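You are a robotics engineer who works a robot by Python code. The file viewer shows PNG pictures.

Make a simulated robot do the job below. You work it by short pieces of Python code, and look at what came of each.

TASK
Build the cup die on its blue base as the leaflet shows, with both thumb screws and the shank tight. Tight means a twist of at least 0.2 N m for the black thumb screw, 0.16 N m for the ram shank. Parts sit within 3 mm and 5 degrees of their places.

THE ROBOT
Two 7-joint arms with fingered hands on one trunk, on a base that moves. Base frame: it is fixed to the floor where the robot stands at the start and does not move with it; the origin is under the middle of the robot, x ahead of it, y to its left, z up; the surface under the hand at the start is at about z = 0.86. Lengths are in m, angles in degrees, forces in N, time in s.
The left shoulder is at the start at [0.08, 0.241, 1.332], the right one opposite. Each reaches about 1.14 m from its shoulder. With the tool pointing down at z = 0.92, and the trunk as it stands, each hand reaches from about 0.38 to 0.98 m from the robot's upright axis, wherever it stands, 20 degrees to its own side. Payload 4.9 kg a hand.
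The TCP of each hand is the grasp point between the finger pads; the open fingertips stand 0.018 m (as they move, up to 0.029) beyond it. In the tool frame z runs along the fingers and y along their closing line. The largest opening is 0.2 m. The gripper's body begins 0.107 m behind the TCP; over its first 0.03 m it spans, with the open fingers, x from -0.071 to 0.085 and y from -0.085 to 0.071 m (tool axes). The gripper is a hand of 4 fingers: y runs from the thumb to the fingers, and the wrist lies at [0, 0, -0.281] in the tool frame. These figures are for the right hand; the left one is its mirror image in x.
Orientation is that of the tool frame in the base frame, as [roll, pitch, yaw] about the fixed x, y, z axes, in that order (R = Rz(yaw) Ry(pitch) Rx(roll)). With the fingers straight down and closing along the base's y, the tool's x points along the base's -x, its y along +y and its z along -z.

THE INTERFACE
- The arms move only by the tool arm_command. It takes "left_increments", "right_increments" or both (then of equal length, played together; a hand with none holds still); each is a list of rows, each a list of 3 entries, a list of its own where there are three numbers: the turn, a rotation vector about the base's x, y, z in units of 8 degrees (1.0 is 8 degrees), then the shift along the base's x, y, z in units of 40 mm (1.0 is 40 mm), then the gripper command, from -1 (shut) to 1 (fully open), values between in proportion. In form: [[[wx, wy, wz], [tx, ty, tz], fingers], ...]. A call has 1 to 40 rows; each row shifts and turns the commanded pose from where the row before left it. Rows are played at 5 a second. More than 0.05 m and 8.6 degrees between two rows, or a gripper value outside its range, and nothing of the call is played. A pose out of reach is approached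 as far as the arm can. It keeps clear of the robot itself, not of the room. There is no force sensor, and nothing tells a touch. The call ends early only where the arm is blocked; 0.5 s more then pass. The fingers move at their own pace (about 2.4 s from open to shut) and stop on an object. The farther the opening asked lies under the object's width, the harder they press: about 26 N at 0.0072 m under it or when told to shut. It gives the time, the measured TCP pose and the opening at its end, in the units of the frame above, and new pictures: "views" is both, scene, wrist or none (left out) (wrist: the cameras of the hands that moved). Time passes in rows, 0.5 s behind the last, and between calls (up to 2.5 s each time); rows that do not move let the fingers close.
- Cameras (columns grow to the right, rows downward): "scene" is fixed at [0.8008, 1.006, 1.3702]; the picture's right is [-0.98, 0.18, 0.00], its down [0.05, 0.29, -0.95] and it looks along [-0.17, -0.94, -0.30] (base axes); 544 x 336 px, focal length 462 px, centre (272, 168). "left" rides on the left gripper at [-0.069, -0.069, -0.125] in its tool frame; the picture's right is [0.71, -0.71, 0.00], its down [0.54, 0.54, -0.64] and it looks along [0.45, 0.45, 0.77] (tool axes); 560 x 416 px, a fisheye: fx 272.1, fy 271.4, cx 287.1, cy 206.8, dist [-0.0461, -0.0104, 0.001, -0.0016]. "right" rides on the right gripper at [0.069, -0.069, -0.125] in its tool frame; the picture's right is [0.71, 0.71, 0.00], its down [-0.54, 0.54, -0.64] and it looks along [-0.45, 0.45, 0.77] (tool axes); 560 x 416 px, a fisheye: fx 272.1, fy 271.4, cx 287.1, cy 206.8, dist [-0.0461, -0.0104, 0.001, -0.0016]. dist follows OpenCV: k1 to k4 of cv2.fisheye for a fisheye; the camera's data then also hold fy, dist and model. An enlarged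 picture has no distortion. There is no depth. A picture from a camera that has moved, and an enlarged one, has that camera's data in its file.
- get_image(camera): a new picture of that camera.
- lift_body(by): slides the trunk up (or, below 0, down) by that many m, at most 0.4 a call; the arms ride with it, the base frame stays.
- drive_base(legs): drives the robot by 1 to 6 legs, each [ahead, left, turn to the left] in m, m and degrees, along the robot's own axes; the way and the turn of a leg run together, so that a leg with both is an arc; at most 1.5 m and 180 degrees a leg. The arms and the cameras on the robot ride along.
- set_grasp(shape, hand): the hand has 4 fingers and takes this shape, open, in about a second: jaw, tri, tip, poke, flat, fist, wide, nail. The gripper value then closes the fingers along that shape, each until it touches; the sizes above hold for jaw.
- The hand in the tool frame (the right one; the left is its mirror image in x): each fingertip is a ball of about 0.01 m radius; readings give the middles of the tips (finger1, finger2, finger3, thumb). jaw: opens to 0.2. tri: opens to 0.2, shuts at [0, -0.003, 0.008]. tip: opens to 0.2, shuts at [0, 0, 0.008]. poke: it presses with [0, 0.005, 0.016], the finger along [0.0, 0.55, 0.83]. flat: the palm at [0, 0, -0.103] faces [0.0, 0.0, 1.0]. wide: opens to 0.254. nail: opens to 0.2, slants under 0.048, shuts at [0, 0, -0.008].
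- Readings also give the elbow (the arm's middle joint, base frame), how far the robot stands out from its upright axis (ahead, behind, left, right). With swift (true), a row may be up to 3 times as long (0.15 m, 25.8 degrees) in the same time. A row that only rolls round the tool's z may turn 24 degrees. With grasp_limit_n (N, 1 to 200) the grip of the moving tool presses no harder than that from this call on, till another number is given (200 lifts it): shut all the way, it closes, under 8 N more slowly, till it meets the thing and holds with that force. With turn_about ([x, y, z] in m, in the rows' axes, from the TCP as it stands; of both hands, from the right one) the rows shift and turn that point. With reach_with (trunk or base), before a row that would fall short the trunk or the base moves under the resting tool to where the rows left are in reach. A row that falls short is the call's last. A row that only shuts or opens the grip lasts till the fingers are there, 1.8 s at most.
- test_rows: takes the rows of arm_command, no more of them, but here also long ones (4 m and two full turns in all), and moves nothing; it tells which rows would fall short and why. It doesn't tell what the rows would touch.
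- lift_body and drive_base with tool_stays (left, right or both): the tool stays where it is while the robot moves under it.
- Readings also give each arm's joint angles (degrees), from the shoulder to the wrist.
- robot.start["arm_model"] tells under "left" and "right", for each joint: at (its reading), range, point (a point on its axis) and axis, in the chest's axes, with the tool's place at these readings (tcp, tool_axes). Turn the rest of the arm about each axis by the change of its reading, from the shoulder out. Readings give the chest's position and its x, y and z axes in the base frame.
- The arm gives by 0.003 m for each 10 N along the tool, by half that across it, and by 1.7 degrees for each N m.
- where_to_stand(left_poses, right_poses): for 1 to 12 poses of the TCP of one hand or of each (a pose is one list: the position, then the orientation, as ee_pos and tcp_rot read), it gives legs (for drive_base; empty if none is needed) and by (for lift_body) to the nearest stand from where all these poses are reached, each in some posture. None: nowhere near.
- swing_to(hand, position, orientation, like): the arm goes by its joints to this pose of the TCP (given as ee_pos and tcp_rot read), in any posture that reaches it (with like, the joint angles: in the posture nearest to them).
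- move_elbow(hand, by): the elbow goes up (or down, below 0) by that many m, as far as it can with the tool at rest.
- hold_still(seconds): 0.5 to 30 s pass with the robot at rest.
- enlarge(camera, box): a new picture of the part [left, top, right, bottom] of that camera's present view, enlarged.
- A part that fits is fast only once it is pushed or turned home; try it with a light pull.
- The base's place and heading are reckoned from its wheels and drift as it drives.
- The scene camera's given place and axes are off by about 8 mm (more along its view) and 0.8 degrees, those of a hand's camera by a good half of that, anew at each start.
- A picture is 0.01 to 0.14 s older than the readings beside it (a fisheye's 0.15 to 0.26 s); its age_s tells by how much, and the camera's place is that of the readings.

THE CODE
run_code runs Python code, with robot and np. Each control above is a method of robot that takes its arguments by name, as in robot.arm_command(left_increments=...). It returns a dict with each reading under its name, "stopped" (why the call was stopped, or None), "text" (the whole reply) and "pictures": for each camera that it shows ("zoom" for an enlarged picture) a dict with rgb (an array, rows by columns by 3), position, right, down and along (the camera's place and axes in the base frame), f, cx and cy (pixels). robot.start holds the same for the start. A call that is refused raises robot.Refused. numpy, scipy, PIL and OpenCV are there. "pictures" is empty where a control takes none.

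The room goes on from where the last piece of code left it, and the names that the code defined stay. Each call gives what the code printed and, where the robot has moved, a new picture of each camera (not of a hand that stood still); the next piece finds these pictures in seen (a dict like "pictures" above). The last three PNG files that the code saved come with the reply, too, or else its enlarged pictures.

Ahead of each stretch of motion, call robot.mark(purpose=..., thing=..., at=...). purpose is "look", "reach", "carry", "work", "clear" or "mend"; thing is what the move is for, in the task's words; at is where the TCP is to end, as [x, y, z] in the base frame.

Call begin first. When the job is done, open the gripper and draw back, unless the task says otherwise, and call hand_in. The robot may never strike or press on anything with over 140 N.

Request:
begin()

```text
The code runs in /workdir/runs/start0.
time: 0.0
left_ee_pos: [0.5862, 0.0361, 1.1596]
left_tcp_rot: [180.0, -0.1, 180.0]
left_opening: 0.1999
left_shape: jaw
left_fingertips: [[-0.1098, -0.0001, 0.0081], [-0.0002, 0.1104, 0.0081], [0.1101, -0.0002, 0.0076], [0.0, -0.1097, 0.0078]]
left_joint angles: [32.2, 106.3, -87.7, 111.8, -74.3, 86.1, -10.6]
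left_elbow: [0.4645, 0.4354, 1.4583]
right_ee_pos: [0.4791, -0.4559, 1.1532]
right_tcp_rot: [180.0, -0.1, 180.0]
right_opening: 0.1999
right_shape: jaw
right_fingertips: [[0.1089, 0.0003, 0.0079], [0.0001, 0.1091, 0.0079], [-0.1084, -0.0003, 0.0084], [-0.0003, -0.1104, 0.0077]]
right_joint angles: [-30.7, 93.1, 76.7, 126.8, 79.6, 98.8, -7.3]
right_elbow: [0.4832, -0.0479, 1.3663]
trunk travel left (down, up): [-0.35, 0.49]
robot x, y, heading: [0.0033, -0.0008, 0.2]
stands out: [0.708, 0.3, 0.508, 0.577]
chest position: [0.0065, 0.0008, 1.3322]
chest axes: [[1.0, 0.0, -0.0048], [0.0, 1.0, -0.0002], [0.0048, 0.0002, 1.0]]
at 0 s; pictures: scene, right, left
```

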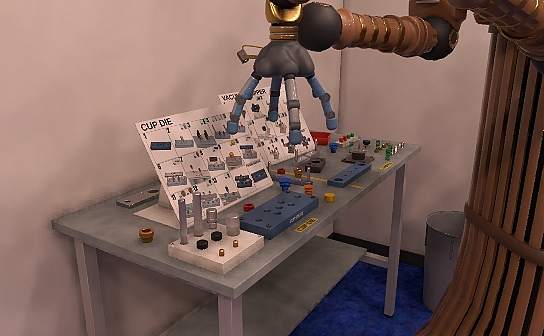

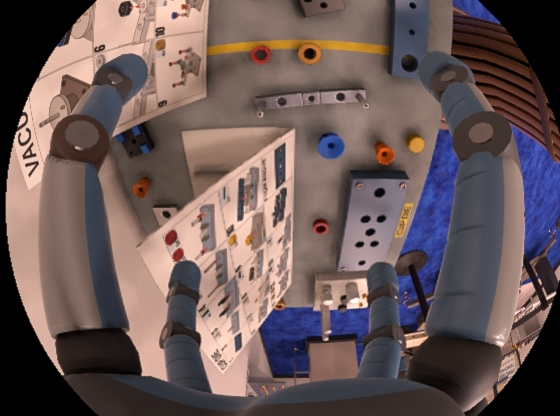

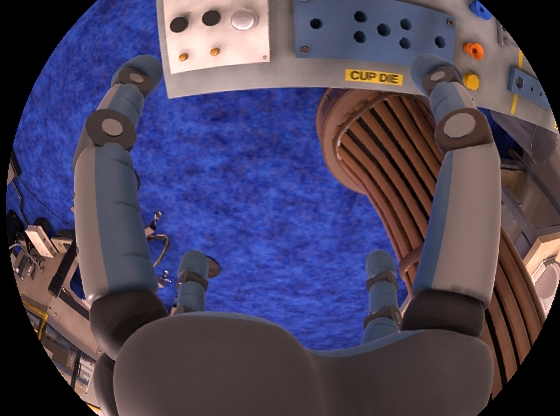

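```python
import numpy as np, cv2
from PIL import Image
print(robot.start.keys())
for k,v in robot.start['pictures'].items():
    print(k,{a:(b if a!='rgb' else b.shape) for a,b in v.items()})
print(robot.start['arm_model'])
def save(p,name):
    Image.fromarray(p['rgb'] if isinstance(p,dict) else p).save(name)
r=robot.enlarge(camera='scene',box=[130,100,285,235])
p=r['pictures']['zoom']; print({a:(b if a!='rgb' else b.shape) for a,b in p.items()})
save(p,'z1.png')
r=robot.enlarge(camera='scene',box=[130,170,350,290]); save(r['pictures']['zoom'],'z2.png')
r=robot.enlarge(camera='right',box=[130,110,310,380]); save(r['pictures']['zoom'],'z3.png')
```

```text
dict_keys(['stopped', 'text', 'time', 'left_ee_pos', 'left_tcp_rot', 'left_opening', 'left_shape', 'left_fingertips', 'left_joint angles', 'left_elbow', 'right_ee_pos', 'right_tcp_rot', 'right_opening', 'right_shape', 'right_fingertips', 'right_joint angles', 'right_elbow', 'trunk travel left (down, up)', 'robot x, y, heading', 'stands out', 'chest position', 'chest axes', 'pictures', 'arm_model'])
scene {'position': array([0.8008, 1.006 , 1.3702]), 'right': array([-0.9836,  0.1801,  0.    ]), 'down': array([ 0.0536,  0.293 , -0.9546]), 'along': array([-0.1719, -0.939 , -0.2979]), 'f': 461.6, 'cx': 272.0, 'cy': 168.0, 'age_s': 0.079, 'rgb': (336, 544, 3)}
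right {'position': array([ 0.4093, -0.5269,  1.2791]), 'right': array([-0.7075,  0.7067,  0.0014]), 'down': array([0.5424, 0.5418, 0.6421]), 'along': array([ 0.4531,  0.4551, -0.7666]), 'f': 272.1, 'cx': 287.1, 'cy': 206.8, 'fy': 271.4, 'dist': array([-0.0461, -0.0104,  0.001 , -0.0016]), 'model': 'fisheye', 'age_s': 0.245, 'rgb': (416, 560, 3)}
left {'position': array([ 0.6576, -0.0321,  1.2838]), 'right': array([-7.075e-01, -7.067e-01,  3.000e-04]), 'down': array([-0.5416,  0.5425,  0.6421]), 'along': array([-0.454 ,  0.4541, -0.7666]), 'f': 272.1, 'cx': 287.1, 'cy': 206.8, 'fy': 271.4, 'dist': array([-0.0461, -0.0104,  0.001 , -0.0016]), 'model': 'fisheye', 'age_s': 0.233, 'rgb': (416, 560, 3)}
{'left': {'at': [32.23, 106.31, -87.67, 111.79, -74.25, 86.05, -10.61], 'range': [[-107.0, 107.0], [-66.0, 124.0], [-147.0, 147.0], [2.0, 147.0], [-164.0, 164.0], [-115.0, 115.0], [-172.0, 172.0]], 'point': [[0.073, 0.2406, 0.1109], [0.0736, 0.2407, 0.0006], [0.1823, 0.3093, 0.0388], [0.4577, 0.4343, 0.1296], [0.5213, 0.3113, 0.1323], [0.5731, 0.0361, 0.1134], [0.5738, 0.0361, 0.0434]], 'axis': [[-0.0048, -0.0002, 1.0], [0.5332, -0.846, 0.0024], [-0.8106, -0.5117, -0.2848], [0.2636, 0.1154, -0.9577], [-0.1846, 0.9805, 0.0674], [0.9828, 0.1844, 0.0094], [-0.0095, -0.0002, 1.0]], 'slides': [False, False, False, False, False, False, False], 'tcp': [0.5758, 0.0362, -0.1673], 'tool_axes': [[-1.0, -0.0003, -0.0095], [-0.0003, 1.0, 0.0002], [0.0095, 0.0002, -1.0]]}, 'right': {'at': [-30.73, 93.13, 76.65, 126.8, 79.56, 98.79, -7.28], 'range': [[-107.0, 107.0], [-66.0, 124.0], [-147.0, 147.0], [2.0, 147.0], [-164.0, 164.0], [-115.0, 115.0], [-172.0, 172.0]], 'point': [[0.073, -0.2412, 0.1108], [0.0736, -0.2412, 0.0005], [0.1887, -0.1728, 0.0083], [0.4774, -0.0479, 0.0364], [0.5013, -0.1815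, 0.0641], [0.4661, -0.4567, 0.1065], [0.4666, -0.4566, 0.0365]], 'axis': [[0.0048, 0.0002, -1.0], [0.511, -0.8596, 0.0023], [0.858, 0.5102, 0.0588], [0.1683, -0.1711, -0.9708], [-0.1254, -0.9805, 0.1511], [0.992, -0.1257, 0.0075], [0.0077, 0.0008, -1.0]], 'slides': [False, False, False, False, False, False, False], 'tcp': [0.4682, -0.4565, -0.1742], 'tool_axes': [[-1.0, -0.001, -0.0077], [-0.001, 1.0, 0.0008], [0.0077, 0.0008, -1.0]]}}
{'position': array([0.8008, 1.006 , 1.3702]), 'right': array([-0.9836,  0.1801,  0.    ]), 'down': array([ 0.0536,  0.293 , -0.9546]), 'along': array([-0.1719, -0.939 , -0.2979]), 'f': 1148.8, 'cx': 432.5, 'cy': 169.2, 'age_s': 0.079, 'rgb': (336, 544, 3)}
at 0 s; pictures: z1.png, z2.png, z3.png
```

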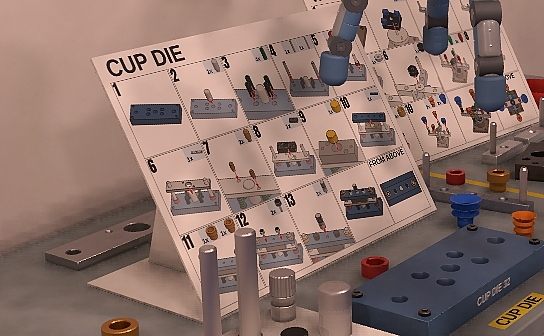

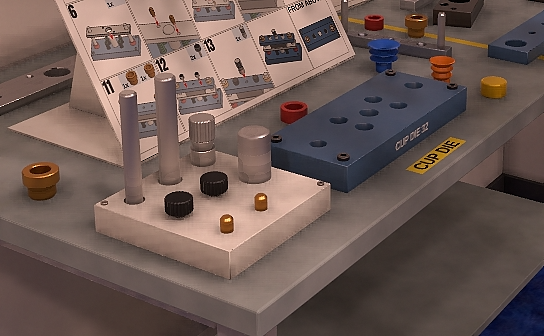

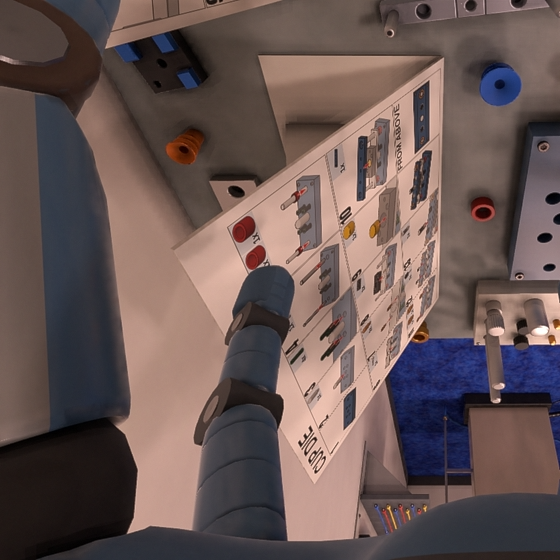

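```python
def zoom(cam,box,name=None,up=1):
    r=robot.enlarge(camera=cam,box=[int(b) for b in box]); p=r['pictures']['zoom']
    if name:
        im=Image.fromarray(p['rgb'])
        if up!=1: im=im.resize((int(im.width*up),int(im.height*up)),Image.LANCZOS)
        im.save(name)
    return p
zoom('scene',[135,115,215,170],'z1.png',2)
zoom('scene',[190,108,270,163],'z2.png',2)
zoom('scene',[152,150,232,205],'z3.png',2)
```

```text
at 0 s; pictures: z1.png, z2.png, z3.png
```

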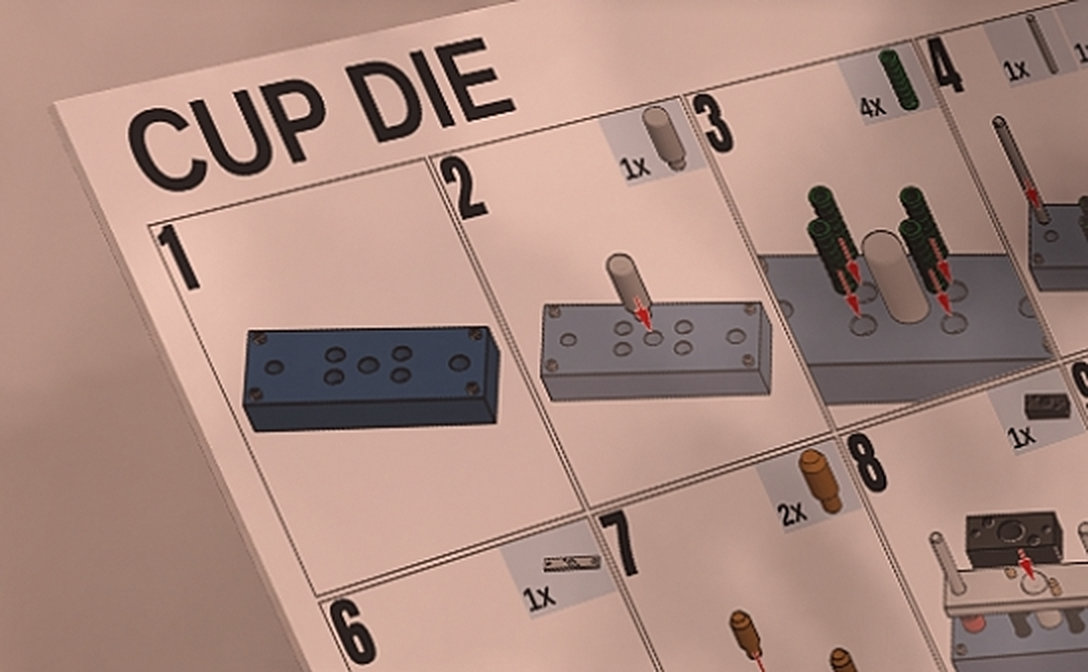

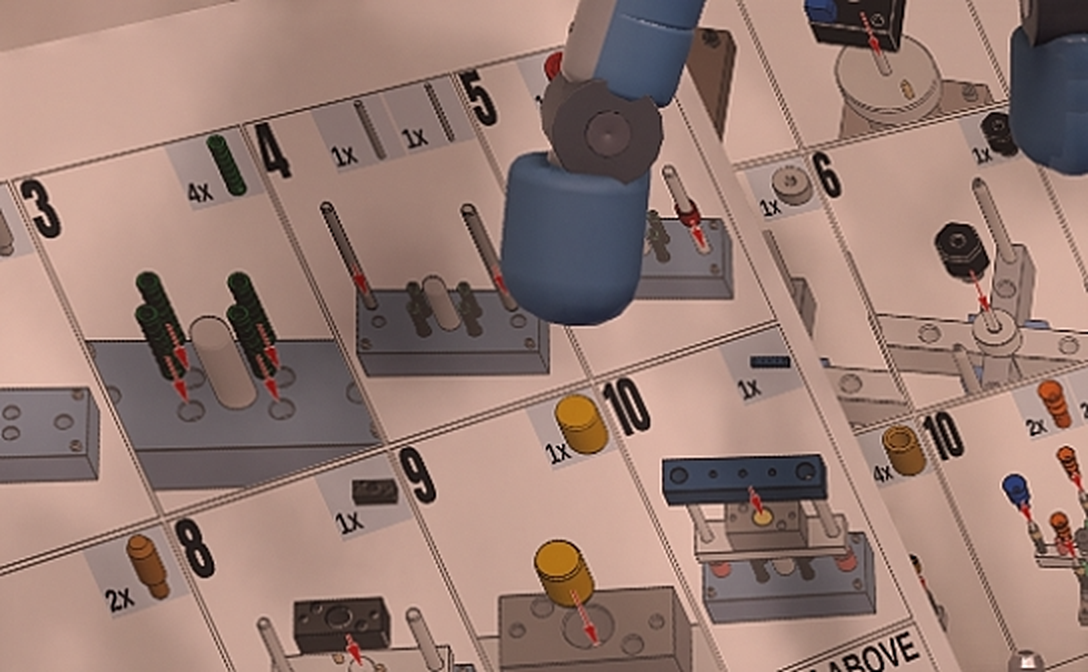

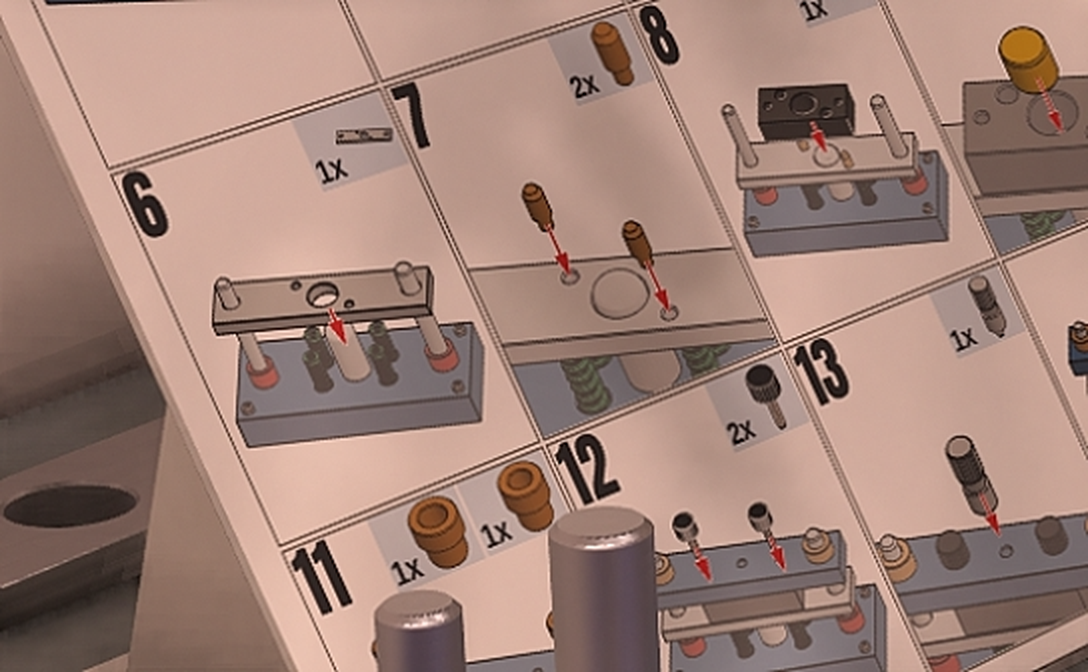

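```python
zoom('scene',[200,135,280,190],'z1.png',2)
zoom('scene',[165,180,245,235],'z2.png',2)
zoom('scene',[210,160,290,215],'z3.png',2)
```

```text
at 0 s; pictures: z1.png, z2.png, z3.png
```

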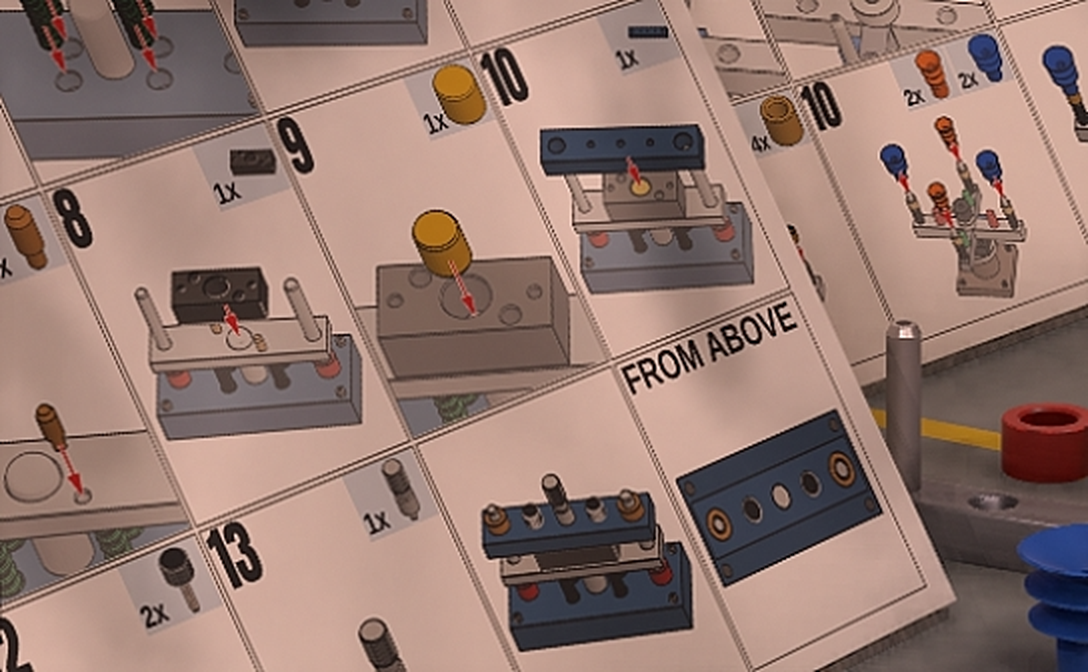

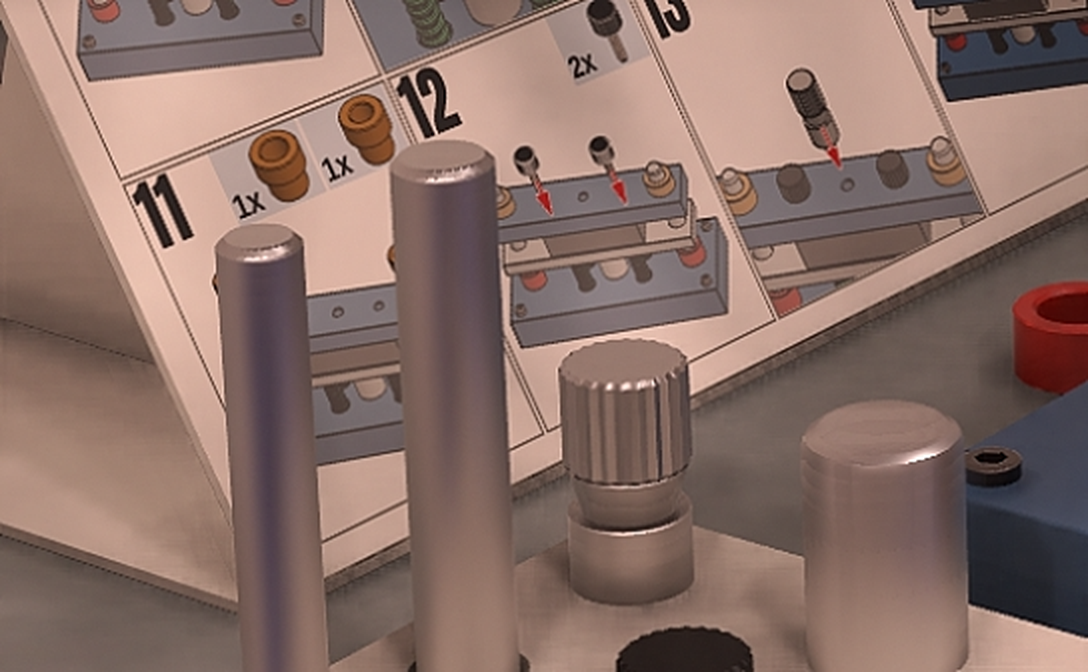

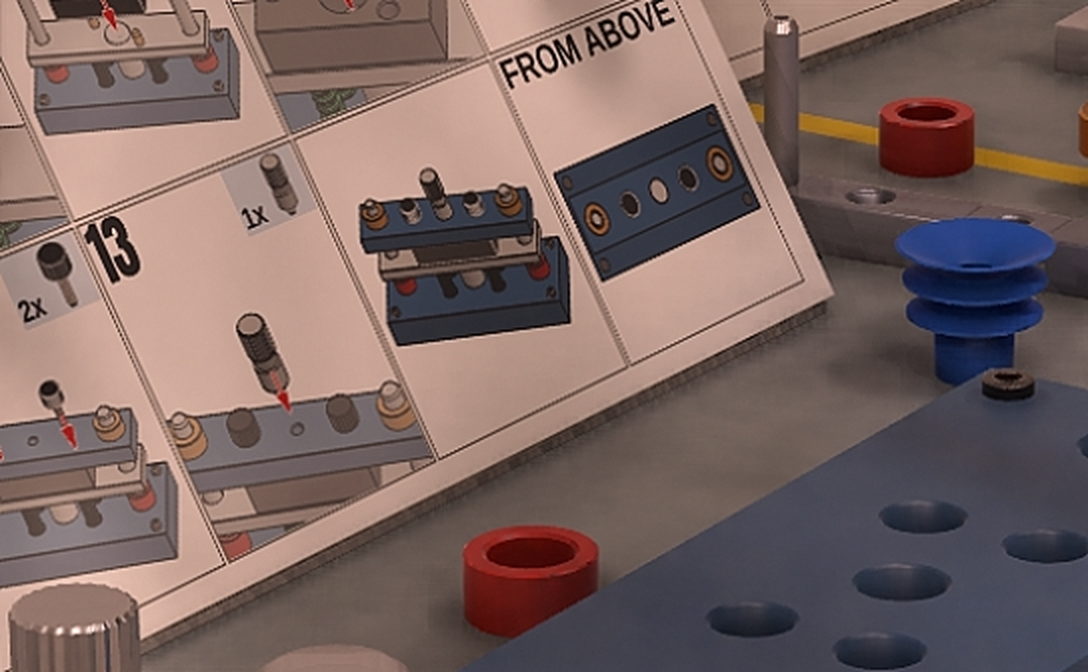

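```python
zoom('scene',[290,120,425,205],'z1.png',2)
zoom('scene',[335,125,425,180],'z2.png',2)
zoom('scene',[100,170,200,250],'z3.png',2)
```

```text
at 0 s; pictures: z1.png, z2.png, z3.png
```

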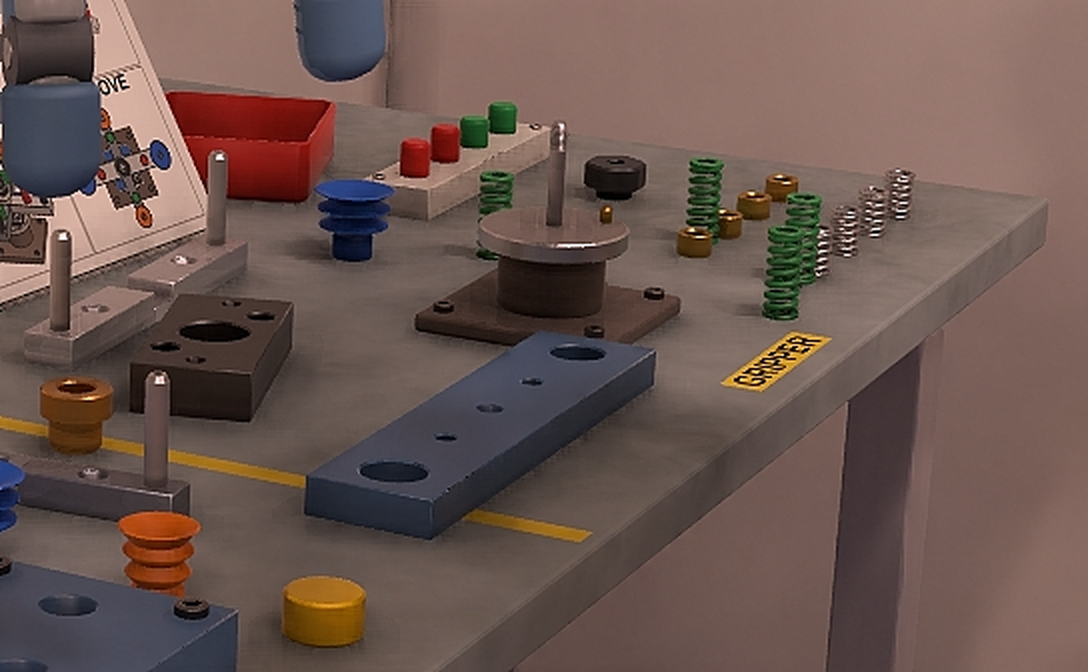

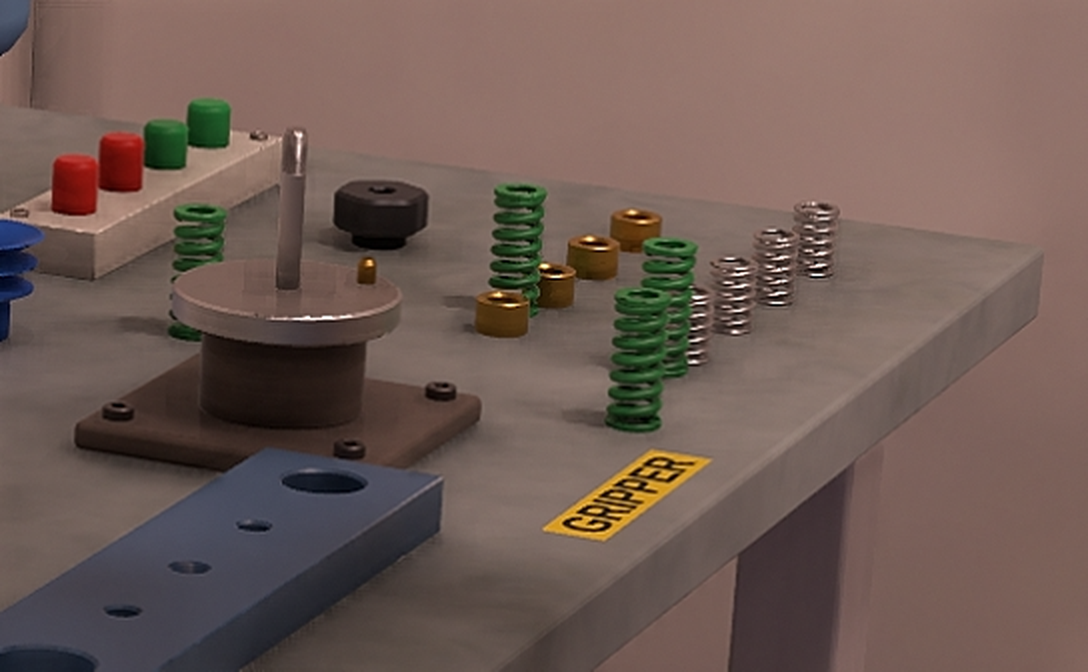

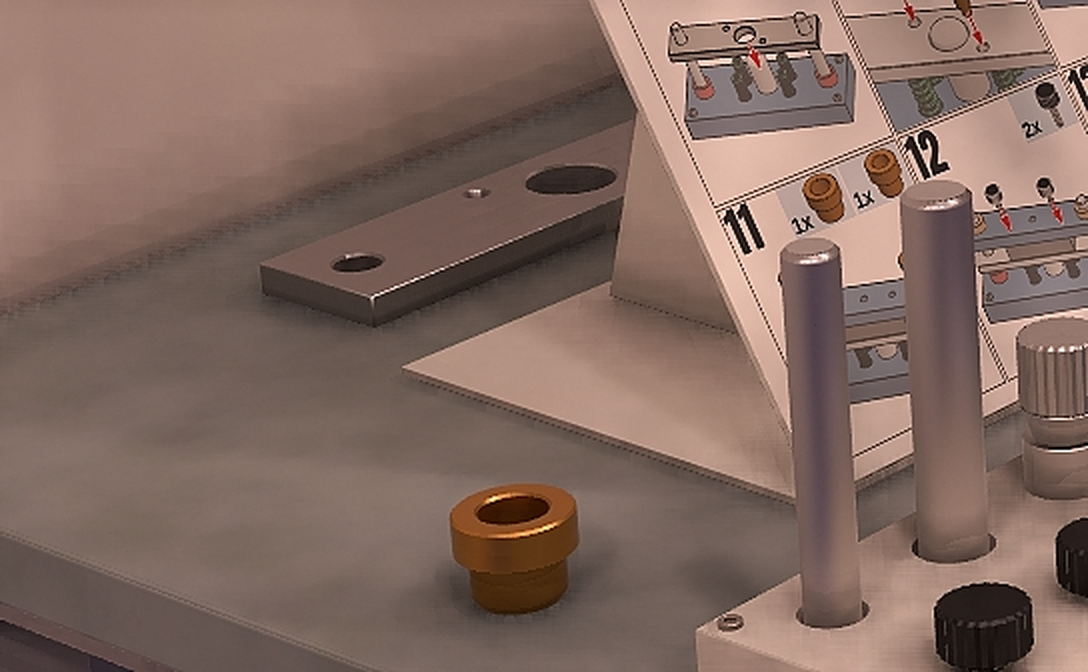

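```python
zoom('right',[220,0,460,200],'z1.png',1.7)
zoom('right',[280,140,440,340],'z2.png',1.7)
zoom('right',[90,90,230,240],'z3.png',1.7)
```

```text
at 0 s; pictures: z1.png, z2.png, z3.png
```

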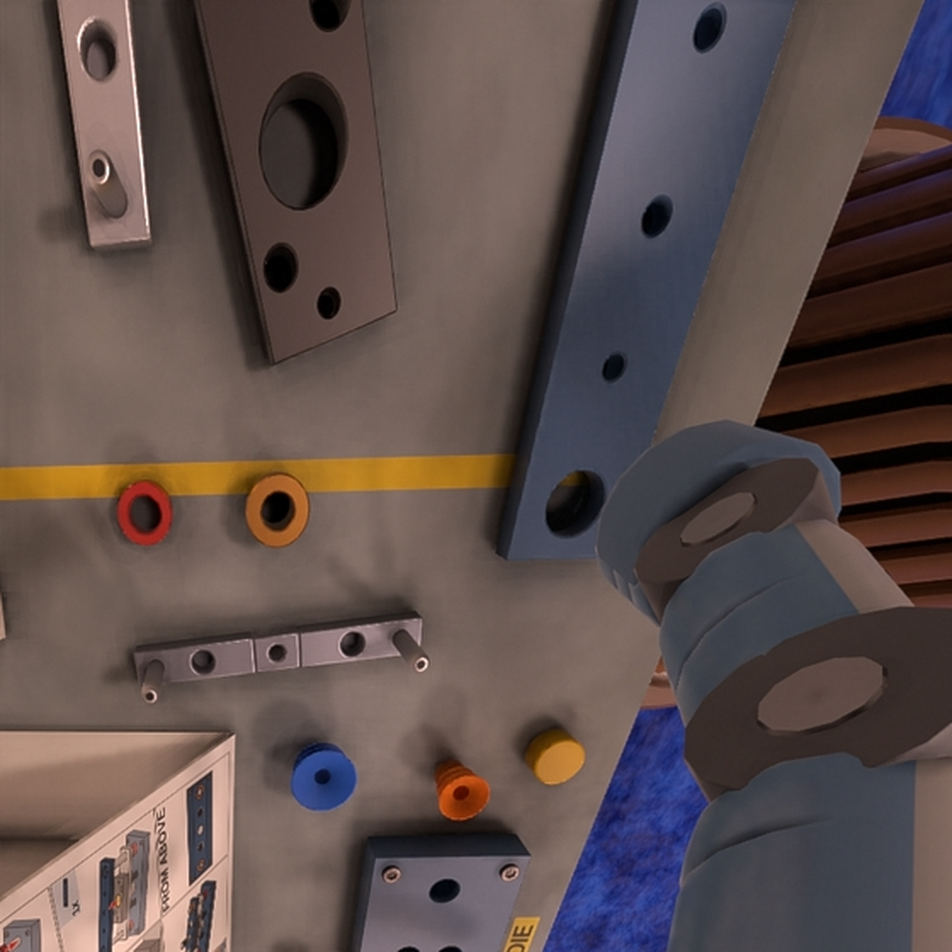

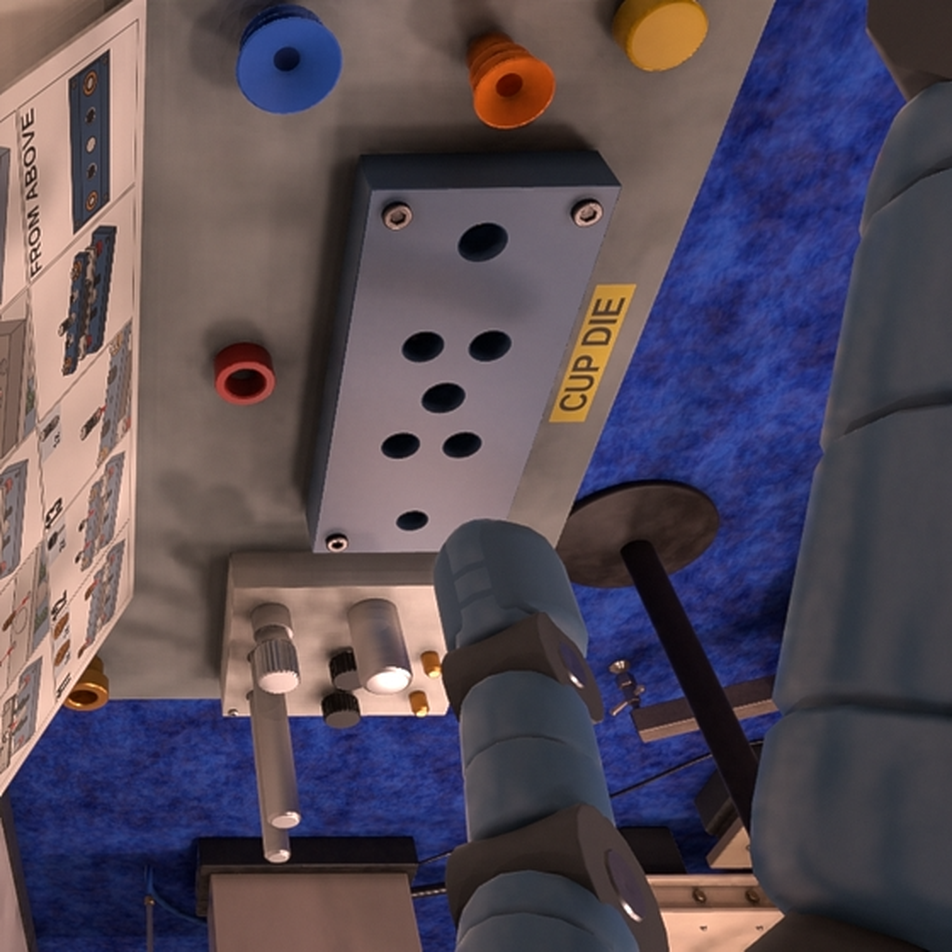

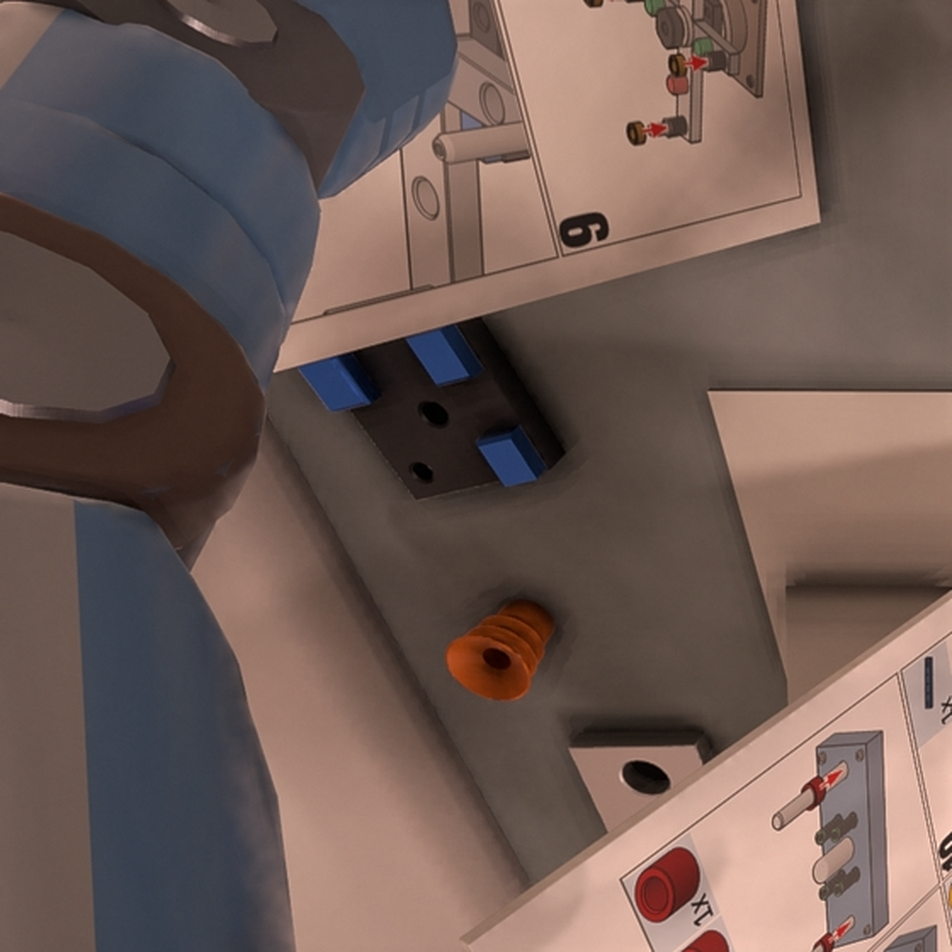

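```python
zoom('left',[150,0,300,100],'z1.png',1.7)
zoom('left',[285,0,465,100],'z2.png',1.7)
zoom('left',[440,0,560,170],'z3.png',1.7)
```

```text
at 0 s; pictures: z1.png, z2.png, z3.png
```

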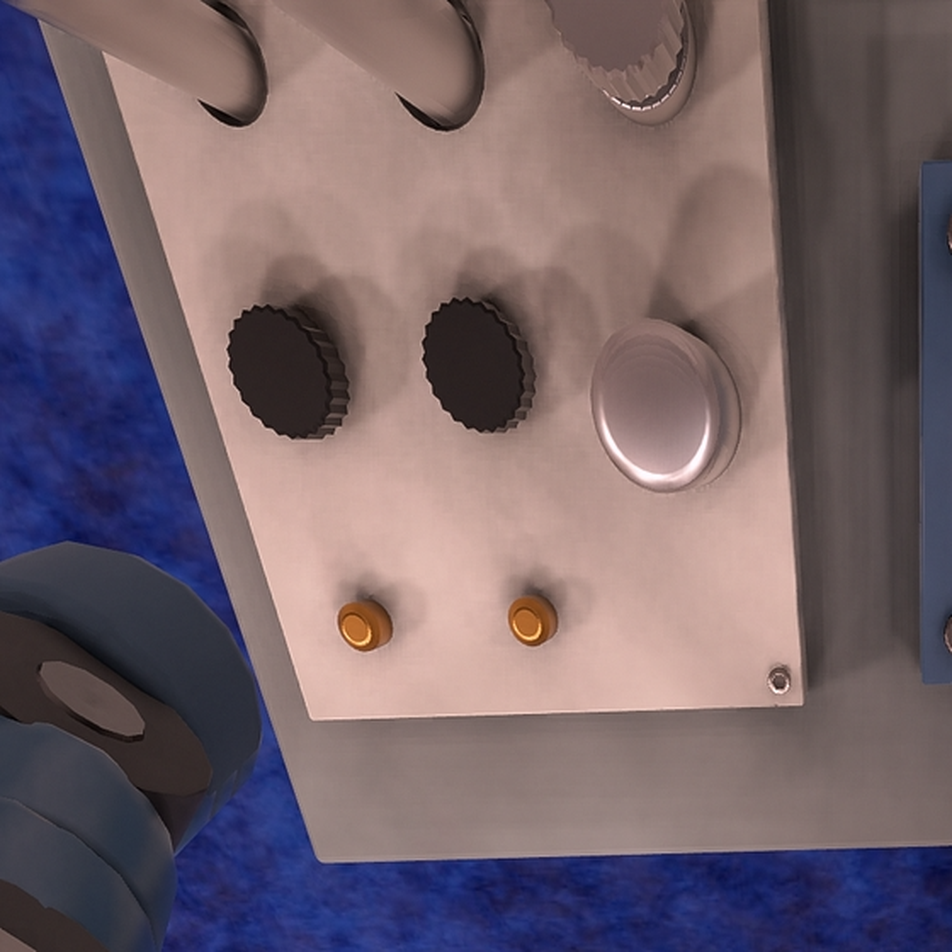

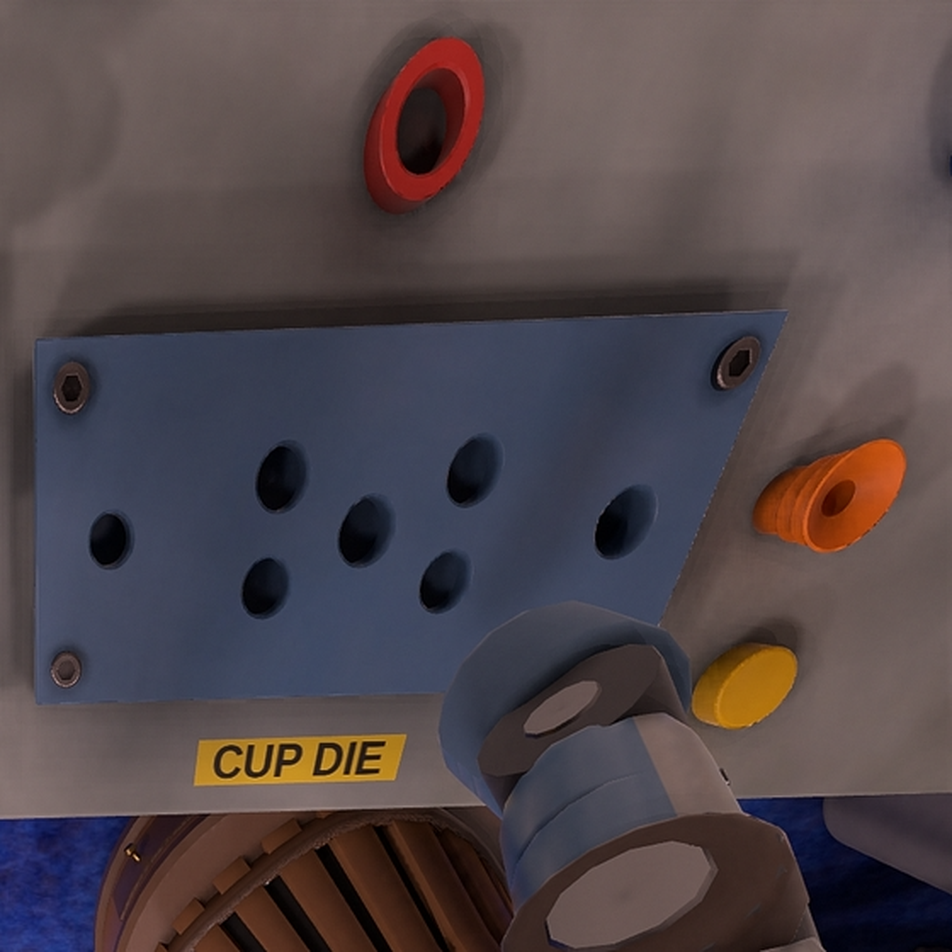

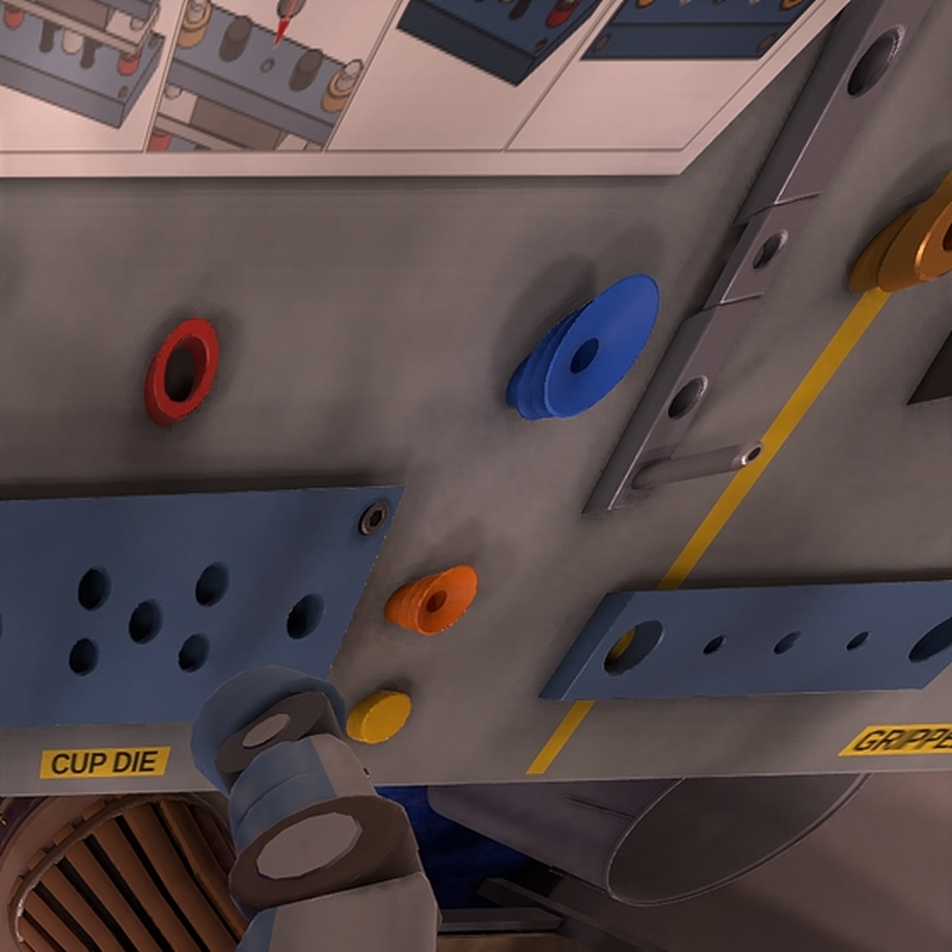

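```python
import os, pickle, time
from scipy.spatial.transform import Rotation as Rot
print(os.getcwd(), os.listdir('.'))
def camR(p): return np.stack([p['right'],p['down'],p['along']],1)
def proj(p,X):
    X=np.asarray(X,float); c=(X-p['position'])@camR(p)
    if p.get('model')=='fisheye':
        r=np.hypot(c[...,0],c[...,1]); th=np.arctan2(r,c[...,2]); k=p['dist']
        td=th*(1+k[0]*th**2+k[1]*th**4+k[2]*th**6+k[3]*th**8); s=td/np.maximum(r,1e-12)
        return np.stack([p['f']*c[...,0]*s+p['cx'],p['fy']*c[...,1]*s+p['cy']],-1)
    return np.stack([p['f']*c[...,0]/c[...,2]+p['cx'],p.get('fy',p['f'])*c[...,1]/c[...,2]+p['cy']],-1)
def ray(p,uv):
    uv=np.asarray(uv,float); x=(uv[...,0]-p['cx'])/p['f']; y=(uv[...,1]-p['cy'])/p.get('fy',p['f'])
    if p.get('model')=='fisheye':
        td=np.hypot(x,y); th=td.copy(); k=p['dist']
        for _ in range(20): th=td/(1+k[0]*th**2+k[1]*th**4+k[2]*th**6+k[3]*th**8)
        s=np.sin(th)/np.maximum(td,1e-12); c=np.stack([x*s,y*s,np.cos(th)],-1)
    else:
        c=np.stack([x,y,np.ones_like(x)],-1); c/=np.linalg.norm(c,axis=-1,keepdims=True)
    return c@camR(p).T
def onz(p,uv,z):
    d=ray(p,uv); t=(z-p['position'][2])/d[...,2]; return p['position']+d*t[...,None]
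def ortho(p,xr,yr,z,res):
    # picture: up = +x, left = +y
    xs=np.arange(xr[1],xr[0],-res); ys=np.arange(yr[1],yr[0],-res)
    X=np.stack([np.repeat(xs[:,None],len(ys),1),np.repeat(ys[None],len(xs),0),np.full((len(xs),len(ys)),z)],-1)
    uv=proj(p,X).astype(np.float32)-0.5
    return cv2.remap(p['rgb'],uv[...,0],uv[...,1],cv2.INTER_CUBIC)
def grid(im,xr,yr,res,step=0.1):
    im=im.copy()
    for x in np.arange(np.ceil(xr[0]/step)*step,xr[1],step):
        r=int((xr[1]-x)/res); cv2.line(im,(0,r),(im.shape[1],r),(0,255,0),1); cv2.putText(im,'%.2f'%x,(2,r-2),0,0.4,(255,255,0),1)
    for y in np.arange(np.ceil(yr[0]/step)*step,yr[1],step):
        c=int((yr[1]-y)/res); cv2.line(im,(c,0),(c,im.shape[0]),(0,255,0),1); cv2.putText(im,'%.2f'%y,(c+2,12),0,0.4,(255,255,0),1)
    return im
P0={k:robot.get_image(camera=k)['pictures'][k] for k in ['scene','left','right']}
xr=(-0.1,1.15); yr=(-1.1,0.4)
for i,k in enumerate(P0):
    save(grid(ortho(P0[k],xr,yr,0.86,0.0013),xr,yr,0.0013),'z%d.png'%(i+1))
p=zoom('left',[285,0,465,100]); print({a:(b if a!='rgb' else b.shape) for a,b in p.items()})
print({a:(b if a!='rgb' else b.shape) for a,b in P0['left'].items()})
```

```text
/workdir/runs/start0 ['now.json', '.link', '.new', '.mark', '.shown', 'z3.png', 'z1.png', 'printed.txt', 'pics', 'z2.png']
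{'position': array([ 0.6576, -0.0321,  1.2838]), 'right': array([-7.075e-01, -7.067e-01,  3.000e-04]), 'down': array([-0.5416,  0.5425,  0.6421]), 'along': array([-0.454 ,  0.4541, -0.7666]), 'f': 457.4, 'cx': 4.5, 'cy': 699.2, 'age_s': 0.233, 'rgb': (560, 560, 3)}
{'position': array([ 0.6576, -0.0321,  1.2838]), 'right': array([-7.075e-01, -7.067e-01,  3.000e-04]), 'down': array([-0.5416,  0.5425,  0.6421]), 'along': array([-0.454 ,  0.4541, -0.7666]), 'f': 272.1, 'cx': 287.1, 'cy': 206.8, 'fy': 271.4, 'dist': array([-0.0461, -0.0104,  0.001 , -0.0016]), 'model': 'fisheye', 'age_s': 0.233, 'rgb': (416, 560, 3)}
at 0 s; pictures: z1.png, z2.png, z3.png
```

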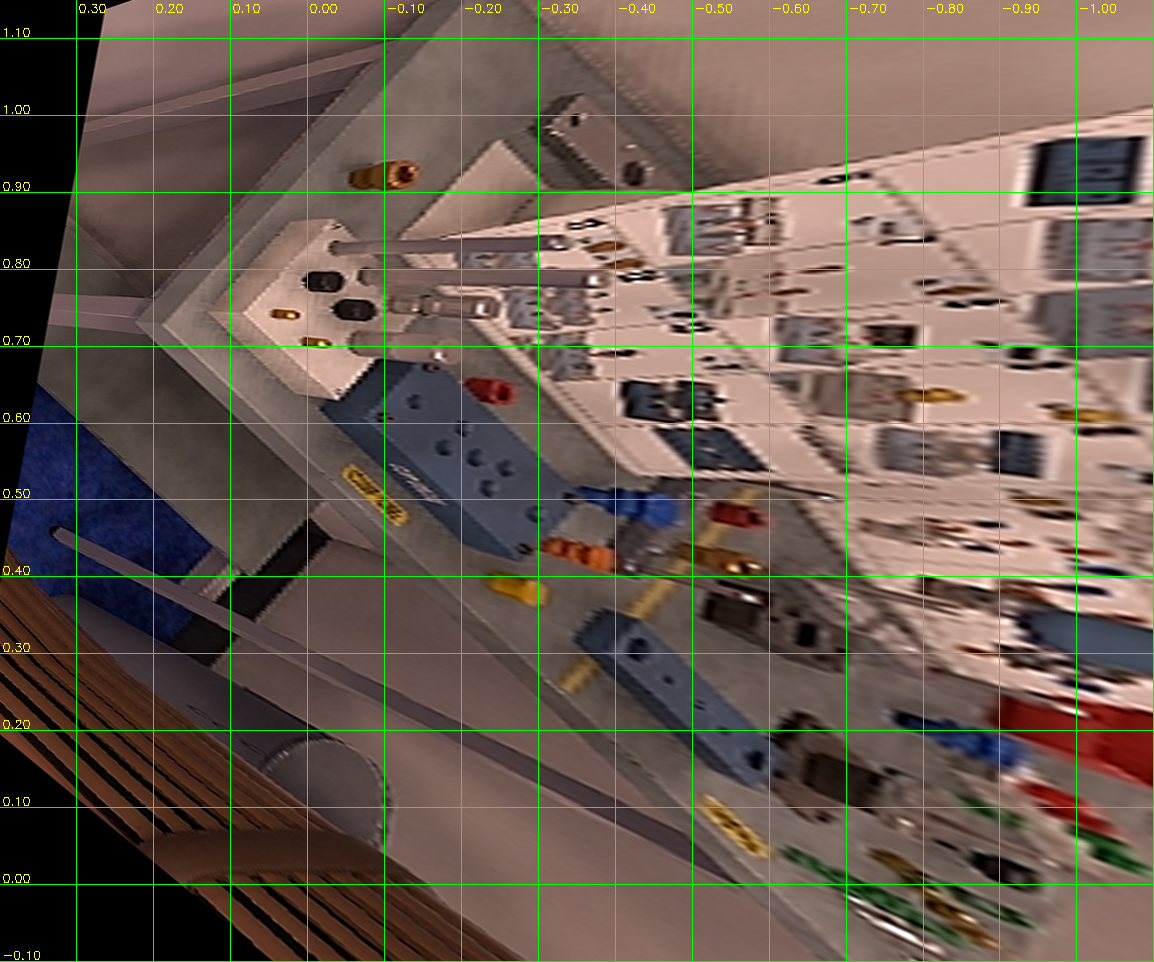

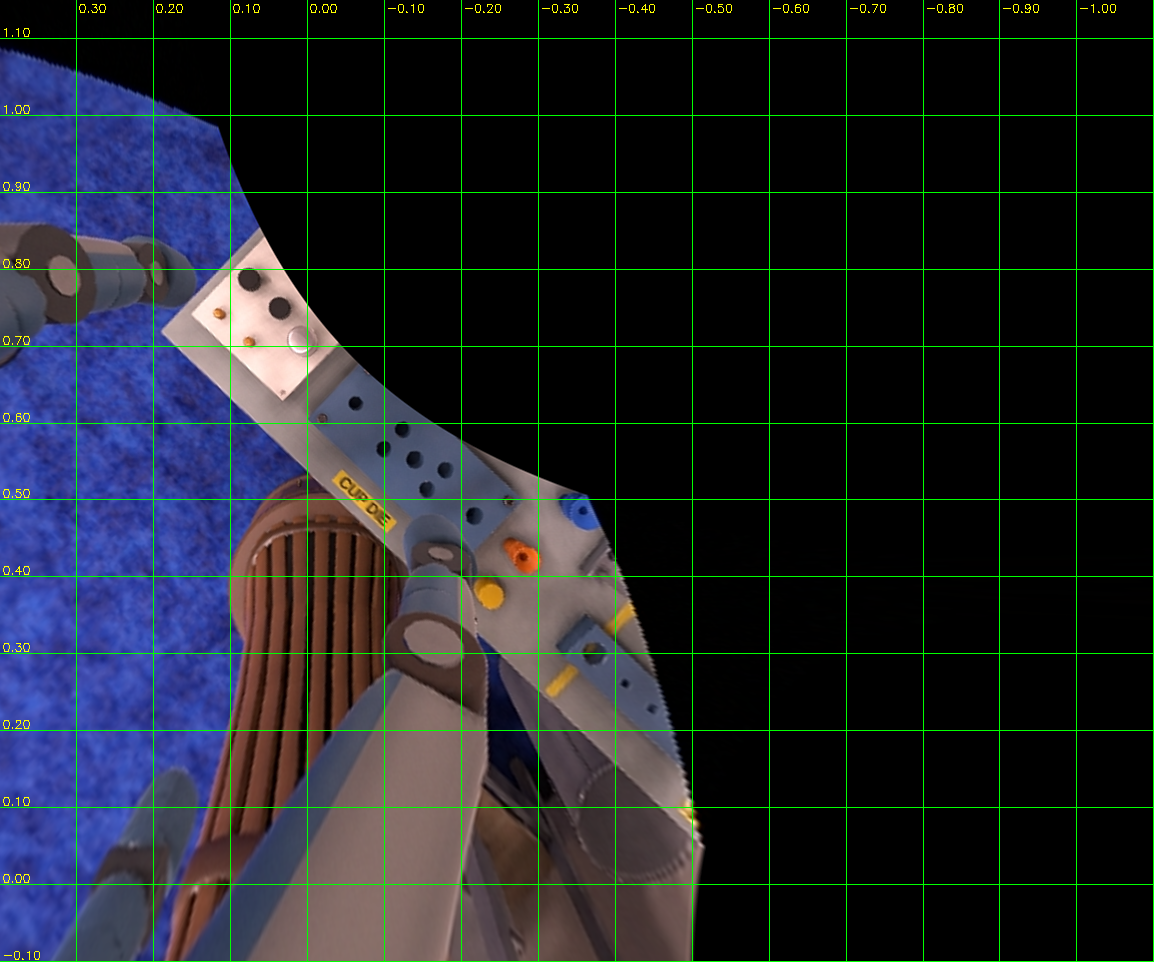

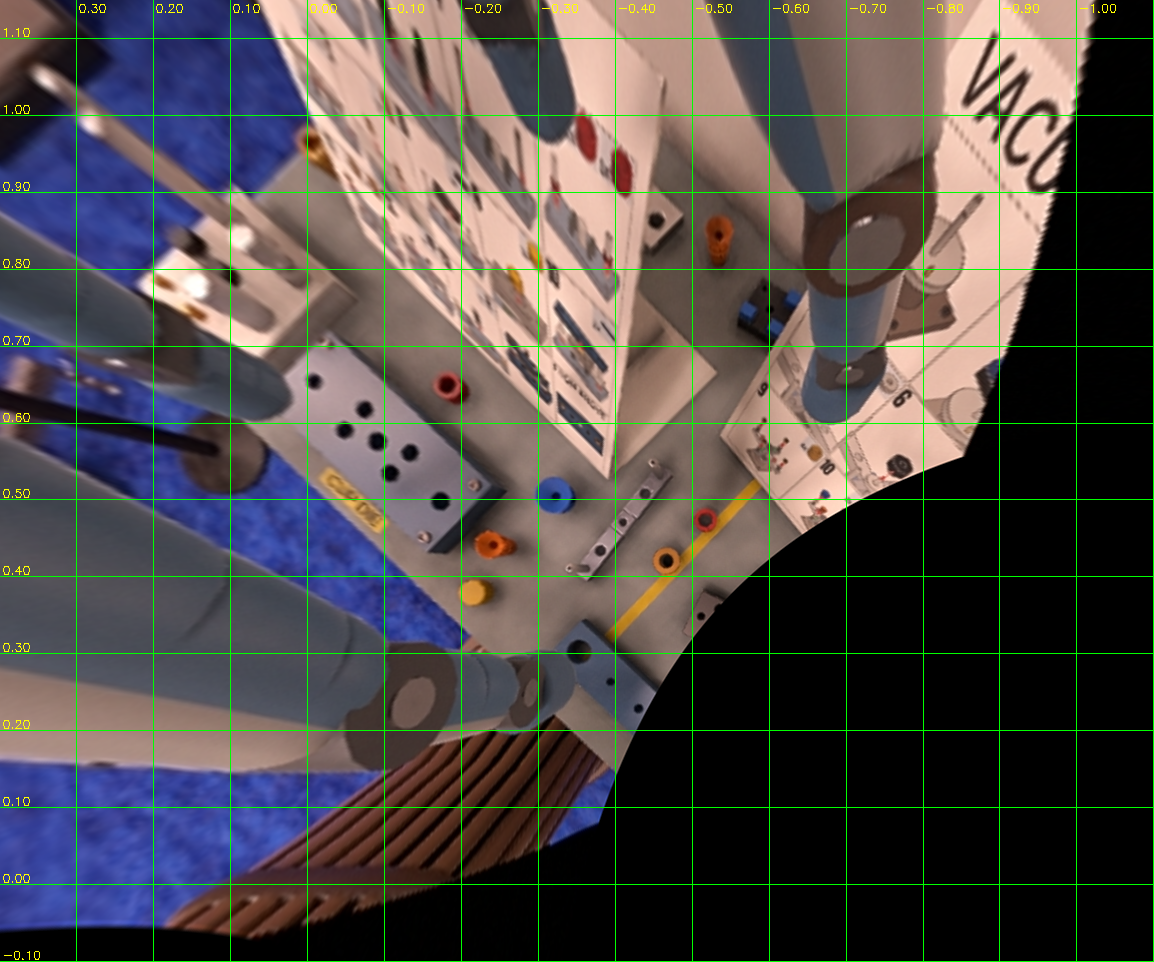

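```python
S=robot.start
def Rrpy(a): return Rot.from_euler('xyz',a,degrees=True).as_matrix()
CUR={k:P0[k] for k in P0}
def view(cam,X,half=47,name=None,up=1):
    uv=proj(CUR[cam],X); W,H=(544,336) if cam=='scene' else (560,416)
    hy=half*(336/544 if cam=='scene' else 1)
    u=np.clip(uv[0],half,W-half); v=np.clip(uv[1],hy,H-hy)
    return zoom(cam,[round(u-half),round(v-hy),round(u+half),round(v+hy)],name,up)
for h in ['left','right']:
    R=Rrpy(S[h+'_tcp_rot']); print(h,S[h+'_ee_pos'],S[h+'_tcp_rot'],R.T@(P0[h]['position']-np.array(S[h+'_ee_pos'])), (R.T@camR(P0[h])).T.round(4))
V0={}
V0['left']=view('left',[0.56,-0.12,0.895],80)
V0['right']=view('right',[0.56,-0.12,0.895],60)
V0['scene']=view('scene',[0.56,-0.12,0.895],46)
xr=(0.40,0.72); yr=(-0.27,0.05)
for i,k in enumerate(V0):
    print(k,V0[k]['f'],V0[k]['cx'],V0[k]['cy'])
    save(grid(ortho(V0[k],xr,yr,0.895,0.00035),xr,yr,0.00035,0.05),'z%d.png'%(i+1))
```

```text
left [0.5862, 0.0361, 1.1596] [180.0, -0.1, 180.0] [-0.07118312 -0.0682     -0.12432443] [[ 0.7075 -0.7067  0.0009]
 [ 0.5427  0.5425 -0.6412]
 [ 0.4527  0.4541  0.7674]]
right [0.4791, -0.4559, 1.1532] [180.0, -0.1, 180.0] [ 0.07001963 -0.071      -0.12577798] [[ 7.075e-01  7.067e-01 -2.000e-04]
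 [-5.413e-01  5.418e-01 -6.430e-01]
 [-4.544e-01  4.551e-01  7.658e-01]]
left 464.8 1.3 641.1
right 1037.5 -99.6 158.1
scene 2720.9 195.4 -76.6
at 0 s; pictures: z1.png, z2.png, z3.png
```

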